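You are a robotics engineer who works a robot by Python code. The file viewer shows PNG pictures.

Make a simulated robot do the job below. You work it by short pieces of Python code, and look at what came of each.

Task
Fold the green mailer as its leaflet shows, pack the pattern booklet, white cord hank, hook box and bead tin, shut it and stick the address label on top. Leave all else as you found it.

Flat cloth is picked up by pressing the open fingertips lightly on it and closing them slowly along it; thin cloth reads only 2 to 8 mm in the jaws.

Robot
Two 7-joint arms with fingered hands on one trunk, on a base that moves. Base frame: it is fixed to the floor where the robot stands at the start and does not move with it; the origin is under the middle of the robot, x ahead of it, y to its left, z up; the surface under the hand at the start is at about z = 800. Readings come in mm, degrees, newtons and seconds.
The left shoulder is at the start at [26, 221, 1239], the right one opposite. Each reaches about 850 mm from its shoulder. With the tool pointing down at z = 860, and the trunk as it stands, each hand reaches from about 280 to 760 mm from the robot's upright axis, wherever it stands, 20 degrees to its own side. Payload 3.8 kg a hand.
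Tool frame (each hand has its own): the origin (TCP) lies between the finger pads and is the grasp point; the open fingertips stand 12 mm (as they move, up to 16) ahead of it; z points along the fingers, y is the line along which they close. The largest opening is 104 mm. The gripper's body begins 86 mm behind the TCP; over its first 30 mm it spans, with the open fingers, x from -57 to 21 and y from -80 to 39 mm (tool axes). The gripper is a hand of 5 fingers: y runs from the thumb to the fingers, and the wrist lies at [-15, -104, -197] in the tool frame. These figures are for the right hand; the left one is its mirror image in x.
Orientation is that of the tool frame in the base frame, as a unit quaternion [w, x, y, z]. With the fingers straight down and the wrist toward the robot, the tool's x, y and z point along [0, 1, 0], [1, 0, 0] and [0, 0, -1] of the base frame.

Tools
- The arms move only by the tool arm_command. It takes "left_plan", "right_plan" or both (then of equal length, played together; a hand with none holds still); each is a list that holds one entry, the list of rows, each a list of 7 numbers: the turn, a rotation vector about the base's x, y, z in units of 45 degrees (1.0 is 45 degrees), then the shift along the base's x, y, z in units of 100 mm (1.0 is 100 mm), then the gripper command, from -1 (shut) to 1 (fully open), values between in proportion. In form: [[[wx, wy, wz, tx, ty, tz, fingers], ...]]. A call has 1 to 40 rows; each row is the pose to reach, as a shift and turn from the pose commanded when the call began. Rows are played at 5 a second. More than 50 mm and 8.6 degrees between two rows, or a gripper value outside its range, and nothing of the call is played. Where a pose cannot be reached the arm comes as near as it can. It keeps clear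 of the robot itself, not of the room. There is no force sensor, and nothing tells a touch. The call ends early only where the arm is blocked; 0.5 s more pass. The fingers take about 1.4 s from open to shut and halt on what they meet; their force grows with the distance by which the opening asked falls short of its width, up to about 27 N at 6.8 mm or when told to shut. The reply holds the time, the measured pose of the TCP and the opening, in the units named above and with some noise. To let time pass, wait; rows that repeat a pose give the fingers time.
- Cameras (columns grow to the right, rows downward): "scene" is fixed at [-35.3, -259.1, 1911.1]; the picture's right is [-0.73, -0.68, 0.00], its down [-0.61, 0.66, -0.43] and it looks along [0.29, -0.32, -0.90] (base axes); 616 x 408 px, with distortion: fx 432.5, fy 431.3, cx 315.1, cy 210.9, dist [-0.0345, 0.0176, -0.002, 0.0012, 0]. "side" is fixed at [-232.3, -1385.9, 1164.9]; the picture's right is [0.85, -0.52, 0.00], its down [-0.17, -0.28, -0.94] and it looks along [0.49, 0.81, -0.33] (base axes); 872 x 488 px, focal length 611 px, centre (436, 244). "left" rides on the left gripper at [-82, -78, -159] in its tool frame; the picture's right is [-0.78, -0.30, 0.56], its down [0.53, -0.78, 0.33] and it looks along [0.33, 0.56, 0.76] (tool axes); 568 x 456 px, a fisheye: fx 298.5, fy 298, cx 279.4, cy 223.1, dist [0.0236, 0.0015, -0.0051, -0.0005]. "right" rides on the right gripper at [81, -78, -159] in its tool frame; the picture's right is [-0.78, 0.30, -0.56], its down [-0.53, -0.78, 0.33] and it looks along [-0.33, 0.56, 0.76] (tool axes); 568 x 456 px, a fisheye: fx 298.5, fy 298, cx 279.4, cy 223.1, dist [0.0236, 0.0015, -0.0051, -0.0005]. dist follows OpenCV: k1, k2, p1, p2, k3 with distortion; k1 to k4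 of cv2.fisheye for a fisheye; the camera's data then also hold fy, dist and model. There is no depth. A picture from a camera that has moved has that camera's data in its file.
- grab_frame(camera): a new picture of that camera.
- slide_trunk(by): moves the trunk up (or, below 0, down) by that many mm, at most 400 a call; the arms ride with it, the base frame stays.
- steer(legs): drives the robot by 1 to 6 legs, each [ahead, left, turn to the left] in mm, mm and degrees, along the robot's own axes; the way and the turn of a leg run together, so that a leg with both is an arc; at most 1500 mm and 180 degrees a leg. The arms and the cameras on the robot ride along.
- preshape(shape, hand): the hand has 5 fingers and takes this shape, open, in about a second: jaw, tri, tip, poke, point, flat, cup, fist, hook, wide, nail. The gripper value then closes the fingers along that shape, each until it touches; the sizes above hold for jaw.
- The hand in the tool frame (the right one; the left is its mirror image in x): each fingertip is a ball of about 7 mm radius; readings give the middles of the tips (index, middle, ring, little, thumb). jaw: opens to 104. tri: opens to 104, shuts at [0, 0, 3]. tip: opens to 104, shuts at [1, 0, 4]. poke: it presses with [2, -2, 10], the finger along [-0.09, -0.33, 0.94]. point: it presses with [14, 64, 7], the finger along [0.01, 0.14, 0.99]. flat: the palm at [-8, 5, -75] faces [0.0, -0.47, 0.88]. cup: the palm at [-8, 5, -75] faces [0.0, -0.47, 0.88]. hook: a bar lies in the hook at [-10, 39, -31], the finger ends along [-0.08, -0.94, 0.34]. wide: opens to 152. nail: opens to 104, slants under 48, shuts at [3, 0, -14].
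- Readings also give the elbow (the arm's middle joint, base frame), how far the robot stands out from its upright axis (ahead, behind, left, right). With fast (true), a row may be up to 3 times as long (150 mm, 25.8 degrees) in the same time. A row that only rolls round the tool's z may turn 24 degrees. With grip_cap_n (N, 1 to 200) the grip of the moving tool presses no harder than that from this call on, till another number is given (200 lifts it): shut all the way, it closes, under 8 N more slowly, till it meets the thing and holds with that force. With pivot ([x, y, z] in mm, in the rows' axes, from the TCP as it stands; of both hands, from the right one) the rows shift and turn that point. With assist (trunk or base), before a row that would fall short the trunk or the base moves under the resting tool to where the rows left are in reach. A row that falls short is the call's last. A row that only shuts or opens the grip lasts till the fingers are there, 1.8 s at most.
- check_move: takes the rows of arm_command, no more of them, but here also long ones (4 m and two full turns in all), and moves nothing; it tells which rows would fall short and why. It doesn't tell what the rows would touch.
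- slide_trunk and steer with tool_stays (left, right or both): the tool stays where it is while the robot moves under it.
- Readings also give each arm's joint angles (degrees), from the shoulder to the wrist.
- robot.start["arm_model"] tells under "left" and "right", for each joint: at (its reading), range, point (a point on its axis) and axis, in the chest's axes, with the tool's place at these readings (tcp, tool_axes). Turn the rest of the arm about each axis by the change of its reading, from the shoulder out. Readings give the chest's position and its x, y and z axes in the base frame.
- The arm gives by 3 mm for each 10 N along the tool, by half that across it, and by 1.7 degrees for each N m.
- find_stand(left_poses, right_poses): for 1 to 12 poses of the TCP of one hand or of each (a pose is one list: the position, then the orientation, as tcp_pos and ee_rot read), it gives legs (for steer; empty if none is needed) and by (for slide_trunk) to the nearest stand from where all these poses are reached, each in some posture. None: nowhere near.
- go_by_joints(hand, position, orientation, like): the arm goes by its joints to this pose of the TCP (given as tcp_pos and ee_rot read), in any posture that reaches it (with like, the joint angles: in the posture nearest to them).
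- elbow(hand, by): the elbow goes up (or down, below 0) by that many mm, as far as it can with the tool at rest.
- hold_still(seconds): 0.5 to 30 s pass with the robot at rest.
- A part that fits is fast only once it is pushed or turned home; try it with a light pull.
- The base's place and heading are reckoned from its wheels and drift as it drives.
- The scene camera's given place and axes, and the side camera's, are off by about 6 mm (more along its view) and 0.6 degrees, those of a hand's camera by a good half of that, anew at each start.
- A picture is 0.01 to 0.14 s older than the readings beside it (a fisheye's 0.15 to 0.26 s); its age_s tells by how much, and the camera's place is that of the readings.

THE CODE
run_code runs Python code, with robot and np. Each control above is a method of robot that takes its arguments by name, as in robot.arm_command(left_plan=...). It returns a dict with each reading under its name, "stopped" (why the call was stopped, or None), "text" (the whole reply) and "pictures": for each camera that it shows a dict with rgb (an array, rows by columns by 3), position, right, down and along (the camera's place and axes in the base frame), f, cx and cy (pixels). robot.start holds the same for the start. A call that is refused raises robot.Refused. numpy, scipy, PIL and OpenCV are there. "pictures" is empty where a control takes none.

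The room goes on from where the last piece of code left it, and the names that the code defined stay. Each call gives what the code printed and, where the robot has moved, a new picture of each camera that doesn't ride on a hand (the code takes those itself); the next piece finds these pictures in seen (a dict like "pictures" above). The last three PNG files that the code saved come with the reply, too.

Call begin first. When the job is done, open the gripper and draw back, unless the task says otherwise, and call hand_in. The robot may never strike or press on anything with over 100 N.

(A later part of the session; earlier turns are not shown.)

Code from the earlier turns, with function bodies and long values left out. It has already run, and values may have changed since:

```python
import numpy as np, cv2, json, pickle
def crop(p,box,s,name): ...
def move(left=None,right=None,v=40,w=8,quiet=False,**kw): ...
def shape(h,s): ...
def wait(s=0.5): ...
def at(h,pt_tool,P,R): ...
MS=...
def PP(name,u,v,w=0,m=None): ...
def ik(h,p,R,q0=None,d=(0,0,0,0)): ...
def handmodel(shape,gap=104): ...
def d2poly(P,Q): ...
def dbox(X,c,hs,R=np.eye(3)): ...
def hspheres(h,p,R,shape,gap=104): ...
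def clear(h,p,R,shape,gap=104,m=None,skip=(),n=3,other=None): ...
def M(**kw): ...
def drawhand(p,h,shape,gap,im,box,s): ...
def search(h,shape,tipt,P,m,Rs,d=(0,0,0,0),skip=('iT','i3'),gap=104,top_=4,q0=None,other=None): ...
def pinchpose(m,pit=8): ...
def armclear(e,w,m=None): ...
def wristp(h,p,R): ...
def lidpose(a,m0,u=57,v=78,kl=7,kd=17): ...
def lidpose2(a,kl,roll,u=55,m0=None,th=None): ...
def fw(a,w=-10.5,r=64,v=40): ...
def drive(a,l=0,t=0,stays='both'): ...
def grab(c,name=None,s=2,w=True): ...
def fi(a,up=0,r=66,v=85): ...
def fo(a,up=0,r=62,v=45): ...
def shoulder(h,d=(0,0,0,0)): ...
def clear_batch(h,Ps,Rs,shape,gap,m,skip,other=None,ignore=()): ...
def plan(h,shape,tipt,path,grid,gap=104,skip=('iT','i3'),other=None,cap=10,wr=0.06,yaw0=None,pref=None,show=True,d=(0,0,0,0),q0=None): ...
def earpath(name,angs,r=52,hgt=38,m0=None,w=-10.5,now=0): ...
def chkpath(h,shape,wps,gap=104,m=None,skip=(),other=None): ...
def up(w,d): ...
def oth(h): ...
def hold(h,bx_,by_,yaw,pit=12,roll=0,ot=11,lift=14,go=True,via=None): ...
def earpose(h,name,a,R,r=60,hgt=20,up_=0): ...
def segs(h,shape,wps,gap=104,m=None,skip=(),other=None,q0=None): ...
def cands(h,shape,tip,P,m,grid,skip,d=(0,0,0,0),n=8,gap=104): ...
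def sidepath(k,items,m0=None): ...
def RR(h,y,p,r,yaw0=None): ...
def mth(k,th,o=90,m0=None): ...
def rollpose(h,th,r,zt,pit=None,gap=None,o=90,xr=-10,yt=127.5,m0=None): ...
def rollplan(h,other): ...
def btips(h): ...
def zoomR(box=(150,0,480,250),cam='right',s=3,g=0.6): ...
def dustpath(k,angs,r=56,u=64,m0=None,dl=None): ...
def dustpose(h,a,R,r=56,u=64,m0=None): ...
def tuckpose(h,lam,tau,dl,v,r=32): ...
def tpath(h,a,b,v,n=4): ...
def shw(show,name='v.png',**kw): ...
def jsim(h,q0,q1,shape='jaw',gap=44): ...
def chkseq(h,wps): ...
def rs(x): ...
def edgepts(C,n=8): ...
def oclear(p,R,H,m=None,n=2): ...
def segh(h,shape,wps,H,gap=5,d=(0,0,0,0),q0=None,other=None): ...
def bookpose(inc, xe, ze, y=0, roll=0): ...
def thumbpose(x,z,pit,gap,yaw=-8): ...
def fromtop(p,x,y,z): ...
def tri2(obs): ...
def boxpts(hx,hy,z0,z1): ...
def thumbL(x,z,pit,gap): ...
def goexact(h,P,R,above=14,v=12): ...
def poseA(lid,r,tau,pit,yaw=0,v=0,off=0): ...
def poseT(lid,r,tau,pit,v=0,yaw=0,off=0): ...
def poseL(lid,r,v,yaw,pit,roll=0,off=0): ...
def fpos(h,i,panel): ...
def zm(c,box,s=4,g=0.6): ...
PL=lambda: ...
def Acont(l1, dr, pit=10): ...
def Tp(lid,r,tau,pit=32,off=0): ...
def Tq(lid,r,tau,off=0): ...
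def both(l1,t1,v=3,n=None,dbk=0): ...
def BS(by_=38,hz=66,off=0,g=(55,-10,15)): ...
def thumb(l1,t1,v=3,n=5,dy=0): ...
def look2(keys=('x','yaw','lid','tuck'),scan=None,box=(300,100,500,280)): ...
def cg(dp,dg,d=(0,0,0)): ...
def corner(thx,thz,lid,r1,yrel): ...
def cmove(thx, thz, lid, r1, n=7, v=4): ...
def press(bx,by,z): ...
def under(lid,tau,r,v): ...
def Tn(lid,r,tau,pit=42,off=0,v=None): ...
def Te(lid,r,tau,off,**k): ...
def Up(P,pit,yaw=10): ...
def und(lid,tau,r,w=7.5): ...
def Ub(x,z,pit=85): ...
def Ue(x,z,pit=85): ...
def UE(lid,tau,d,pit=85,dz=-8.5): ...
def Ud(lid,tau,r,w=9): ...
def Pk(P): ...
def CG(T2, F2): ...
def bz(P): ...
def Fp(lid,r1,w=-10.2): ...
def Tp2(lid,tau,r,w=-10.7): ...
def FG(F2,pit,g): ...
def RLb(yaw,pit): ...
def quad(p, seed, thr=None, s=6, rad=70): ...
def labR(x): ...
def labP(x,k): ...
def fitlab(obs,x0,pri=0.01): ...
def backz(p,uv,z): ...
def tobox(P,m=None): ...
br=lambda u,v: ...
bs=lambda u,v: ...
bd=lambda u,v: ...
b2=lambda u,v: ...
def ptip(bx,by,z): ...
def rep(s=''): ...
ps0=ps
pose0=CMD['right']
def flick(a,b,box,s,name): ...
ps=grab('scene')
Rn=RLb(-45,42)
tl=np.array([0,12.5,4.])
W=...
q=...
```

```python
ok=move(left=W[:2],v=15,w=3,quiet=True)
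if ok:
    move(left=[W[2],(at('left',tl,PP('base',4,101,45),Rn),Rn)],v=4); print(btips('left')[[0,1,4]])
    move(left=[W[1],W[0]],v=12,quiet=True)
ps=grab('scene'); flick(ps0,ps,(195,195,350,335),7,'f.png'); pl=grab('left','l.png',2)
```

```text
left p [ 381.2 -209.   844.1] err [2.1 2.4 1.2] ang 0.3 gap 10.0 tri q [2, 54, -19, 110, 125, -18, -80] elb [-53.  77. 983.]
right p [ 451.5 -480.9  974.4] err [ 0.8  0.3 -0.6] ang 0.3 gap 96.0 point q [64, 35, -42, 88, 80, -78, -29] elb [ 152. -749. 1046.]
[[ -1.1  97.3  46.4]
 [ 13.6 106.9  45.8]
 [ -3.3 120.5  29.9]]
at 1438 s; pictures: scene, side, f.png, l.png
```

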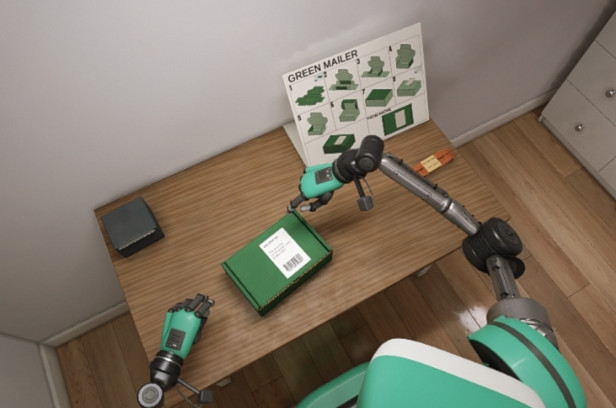

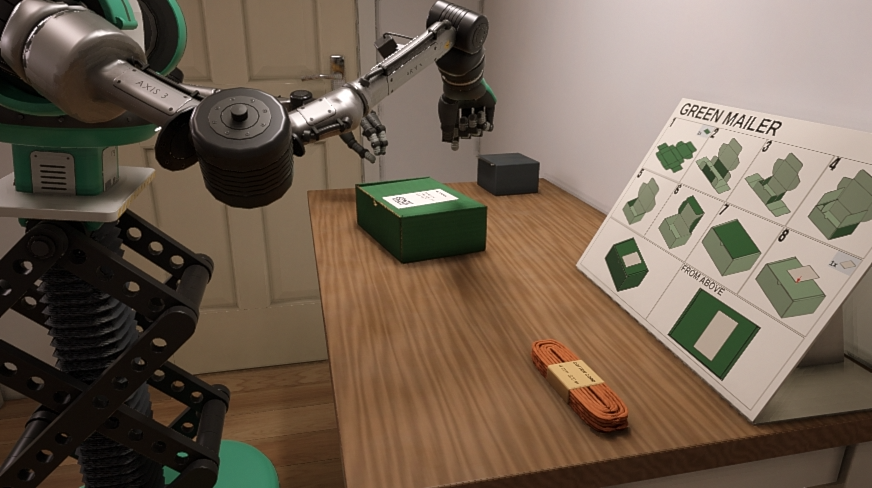

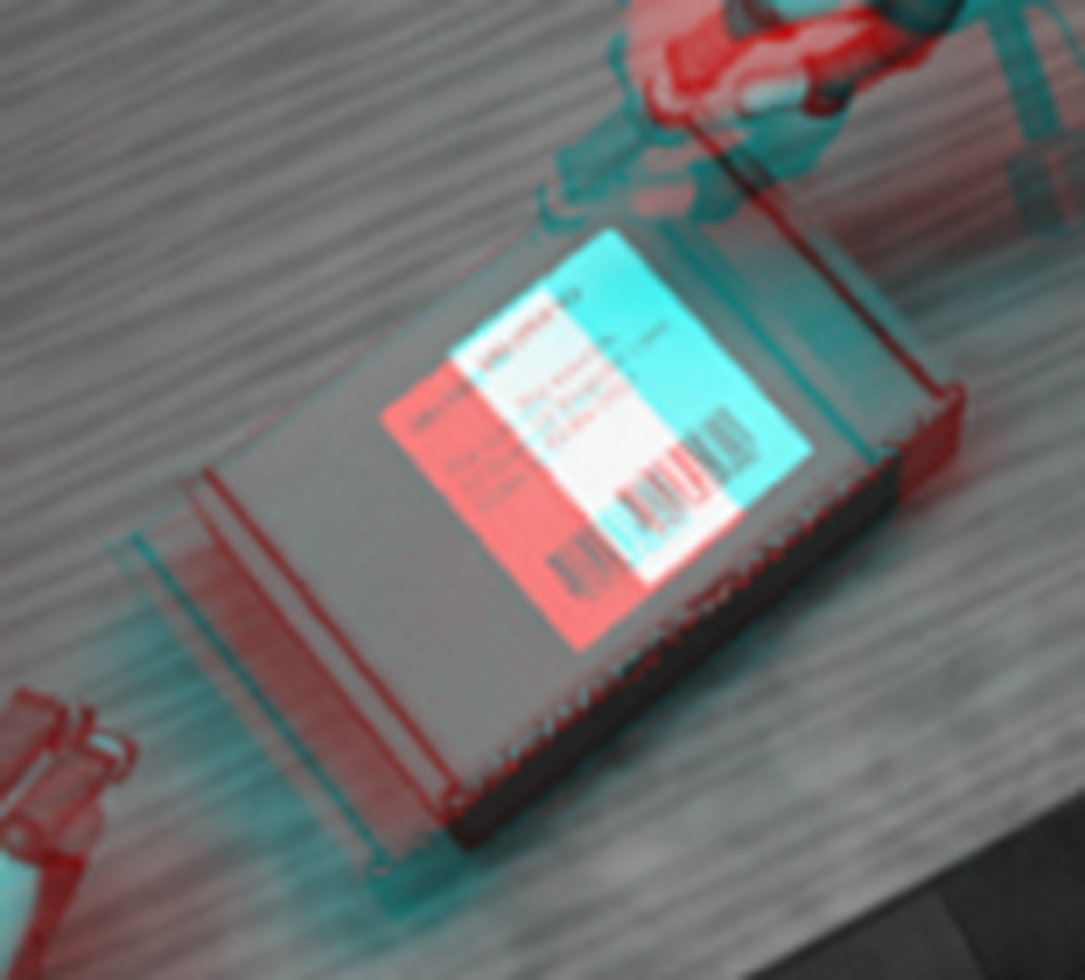

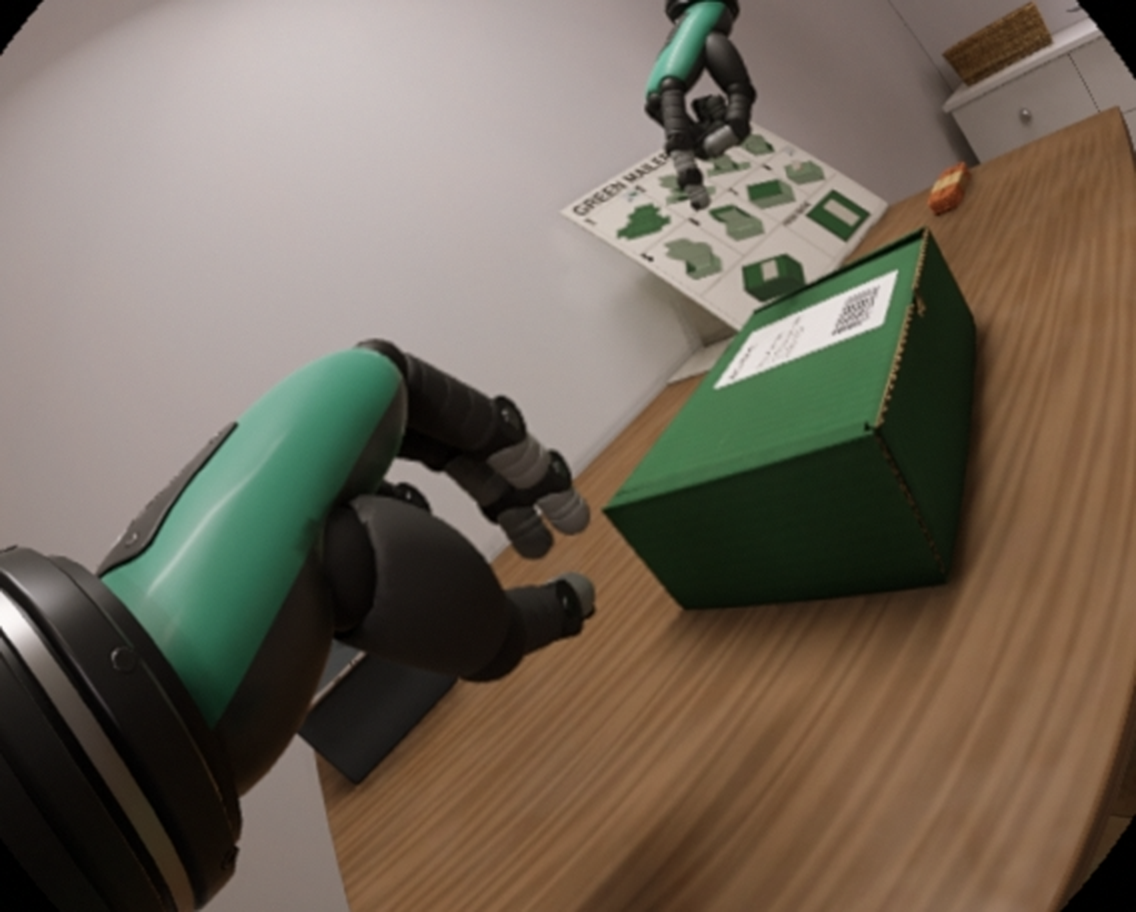

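```python
wl=[(np.array([340,-90,1010.]),RLb(-30,42))]; wr=[(np.array([400,-560,1020.]),RR('right',30,8,0)),(np.array([330,-640,1020.]),RR('right',0,15,0))]
tl_=chkseq('left',wl); tr_=chkseq('right',wr); print(tl_[:60],tr_[:60])
if tl_.startswith('every') and tr_.startswith('every'):
    move(left=wl,right=wr,v=20,w=4,quiet=True)
shape('left','jaw'); shape('right','jaw'); 
move(left=[(None,None,1.0)],right=[(None,None,1.0)],grip_cap_n=200)
wait(8)
ps=grab('scene','s.png',2); pd=grab('side'); crop(pd,(330,150,520,280),6,'d.png')
flick(robot.start['pictures']['scene'],ps,(0,0,616,408),2,'f.png')
```

```text
every row is in reach
left fingertips at the last pose, as n every row is in reach
right fingertips at the last pose, as 
left p [ 343.7  -87.6 1011.3] err [3.7 2.4 1.3] ang 0.2 gap 102.0 jaw q [-57, 65, 54, 132, 117, -12, -44] elb [-146.  121. 1107.]
right p [ 331.4 -638.8 1019. ] err [ 1.4  1.2 -1. ] ang 0.3 gap 95.2 jaw q [32, 104, -26, 140, 59, -40, 53] elb [ -74. -883. 1234.]
at 1454 s; pictures: scene, side, s.png, d.png, f.png
```

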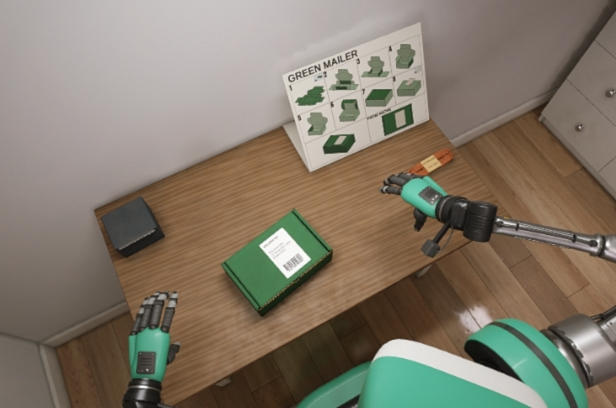

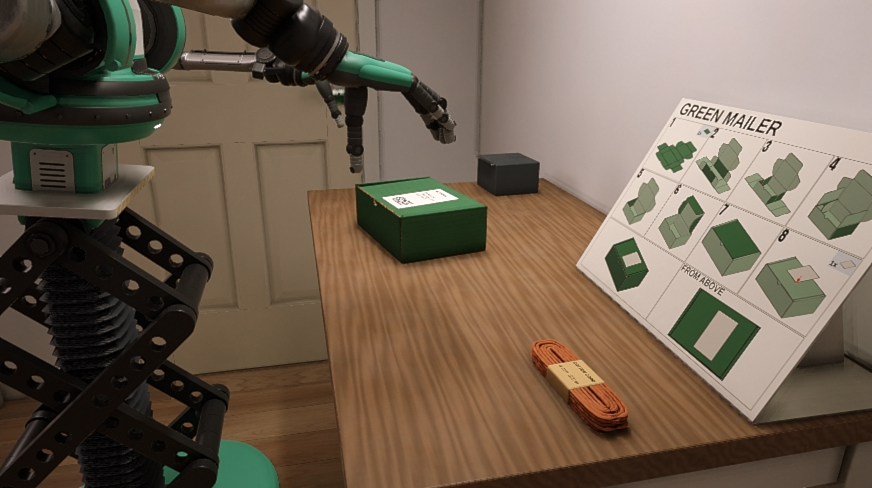

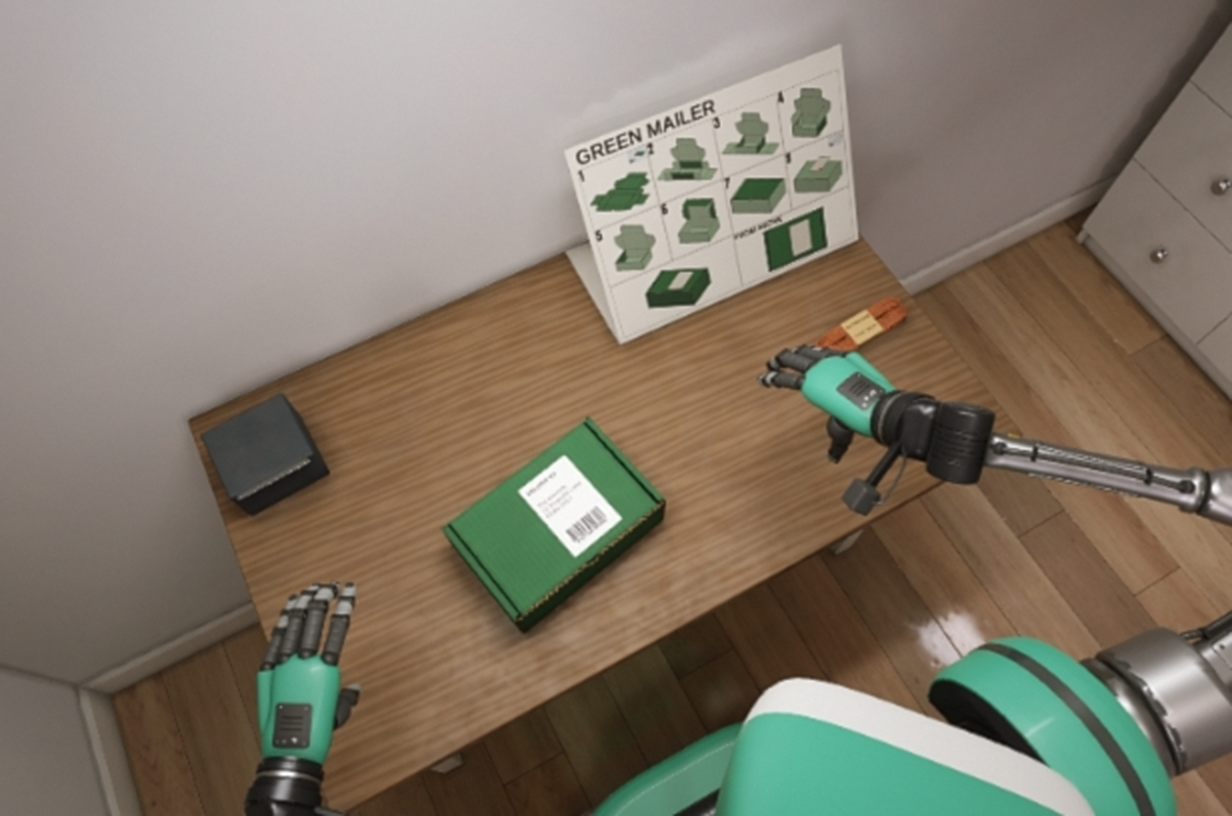

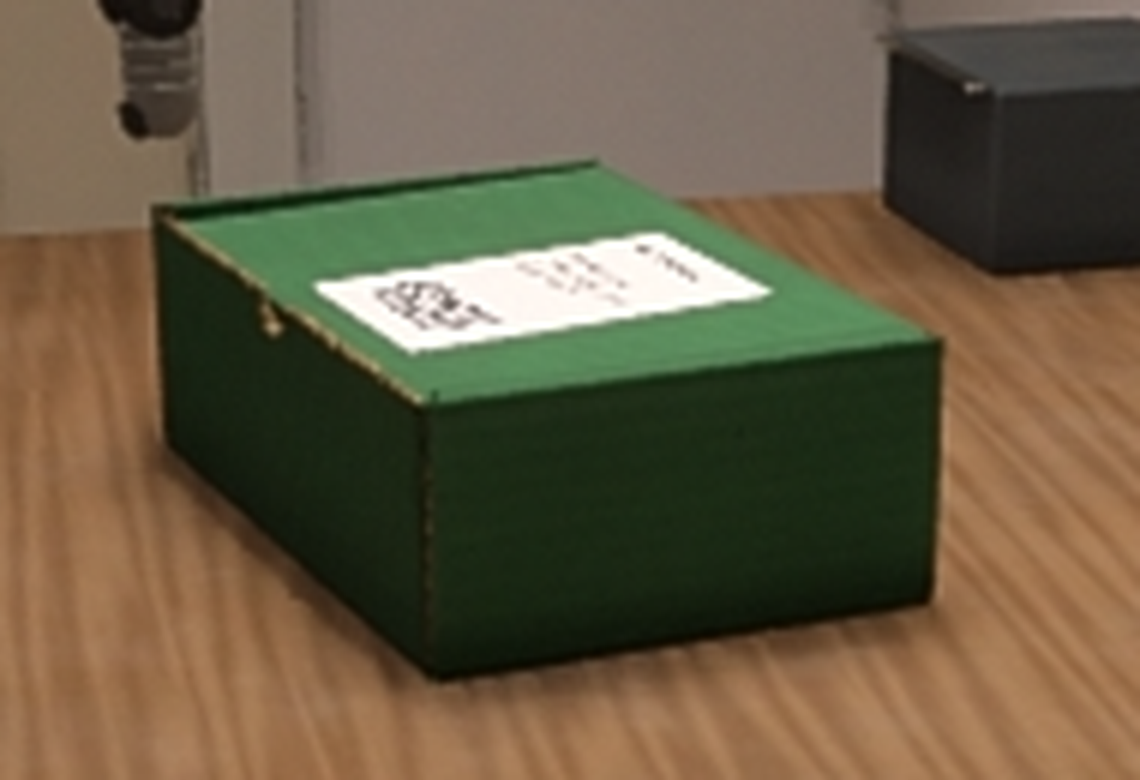

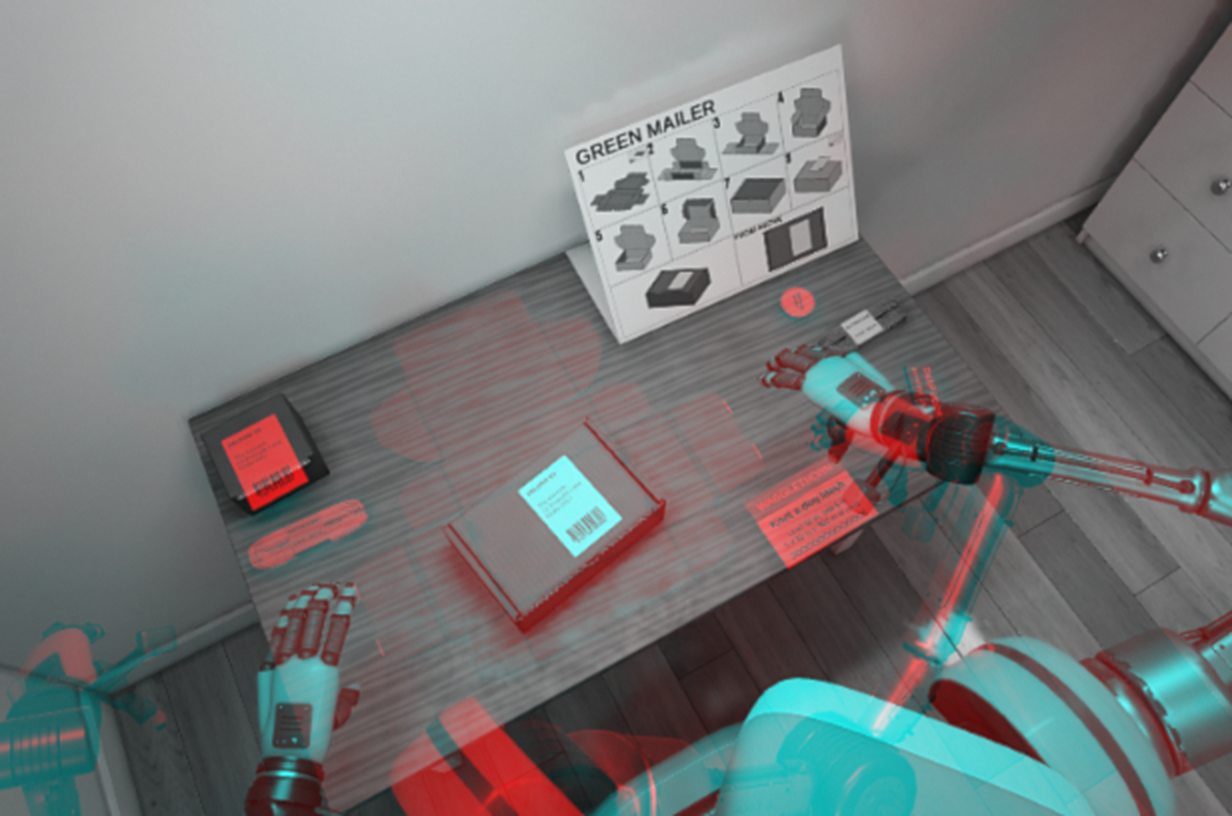

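Request:
hand_in()

```text
Handed in.
```

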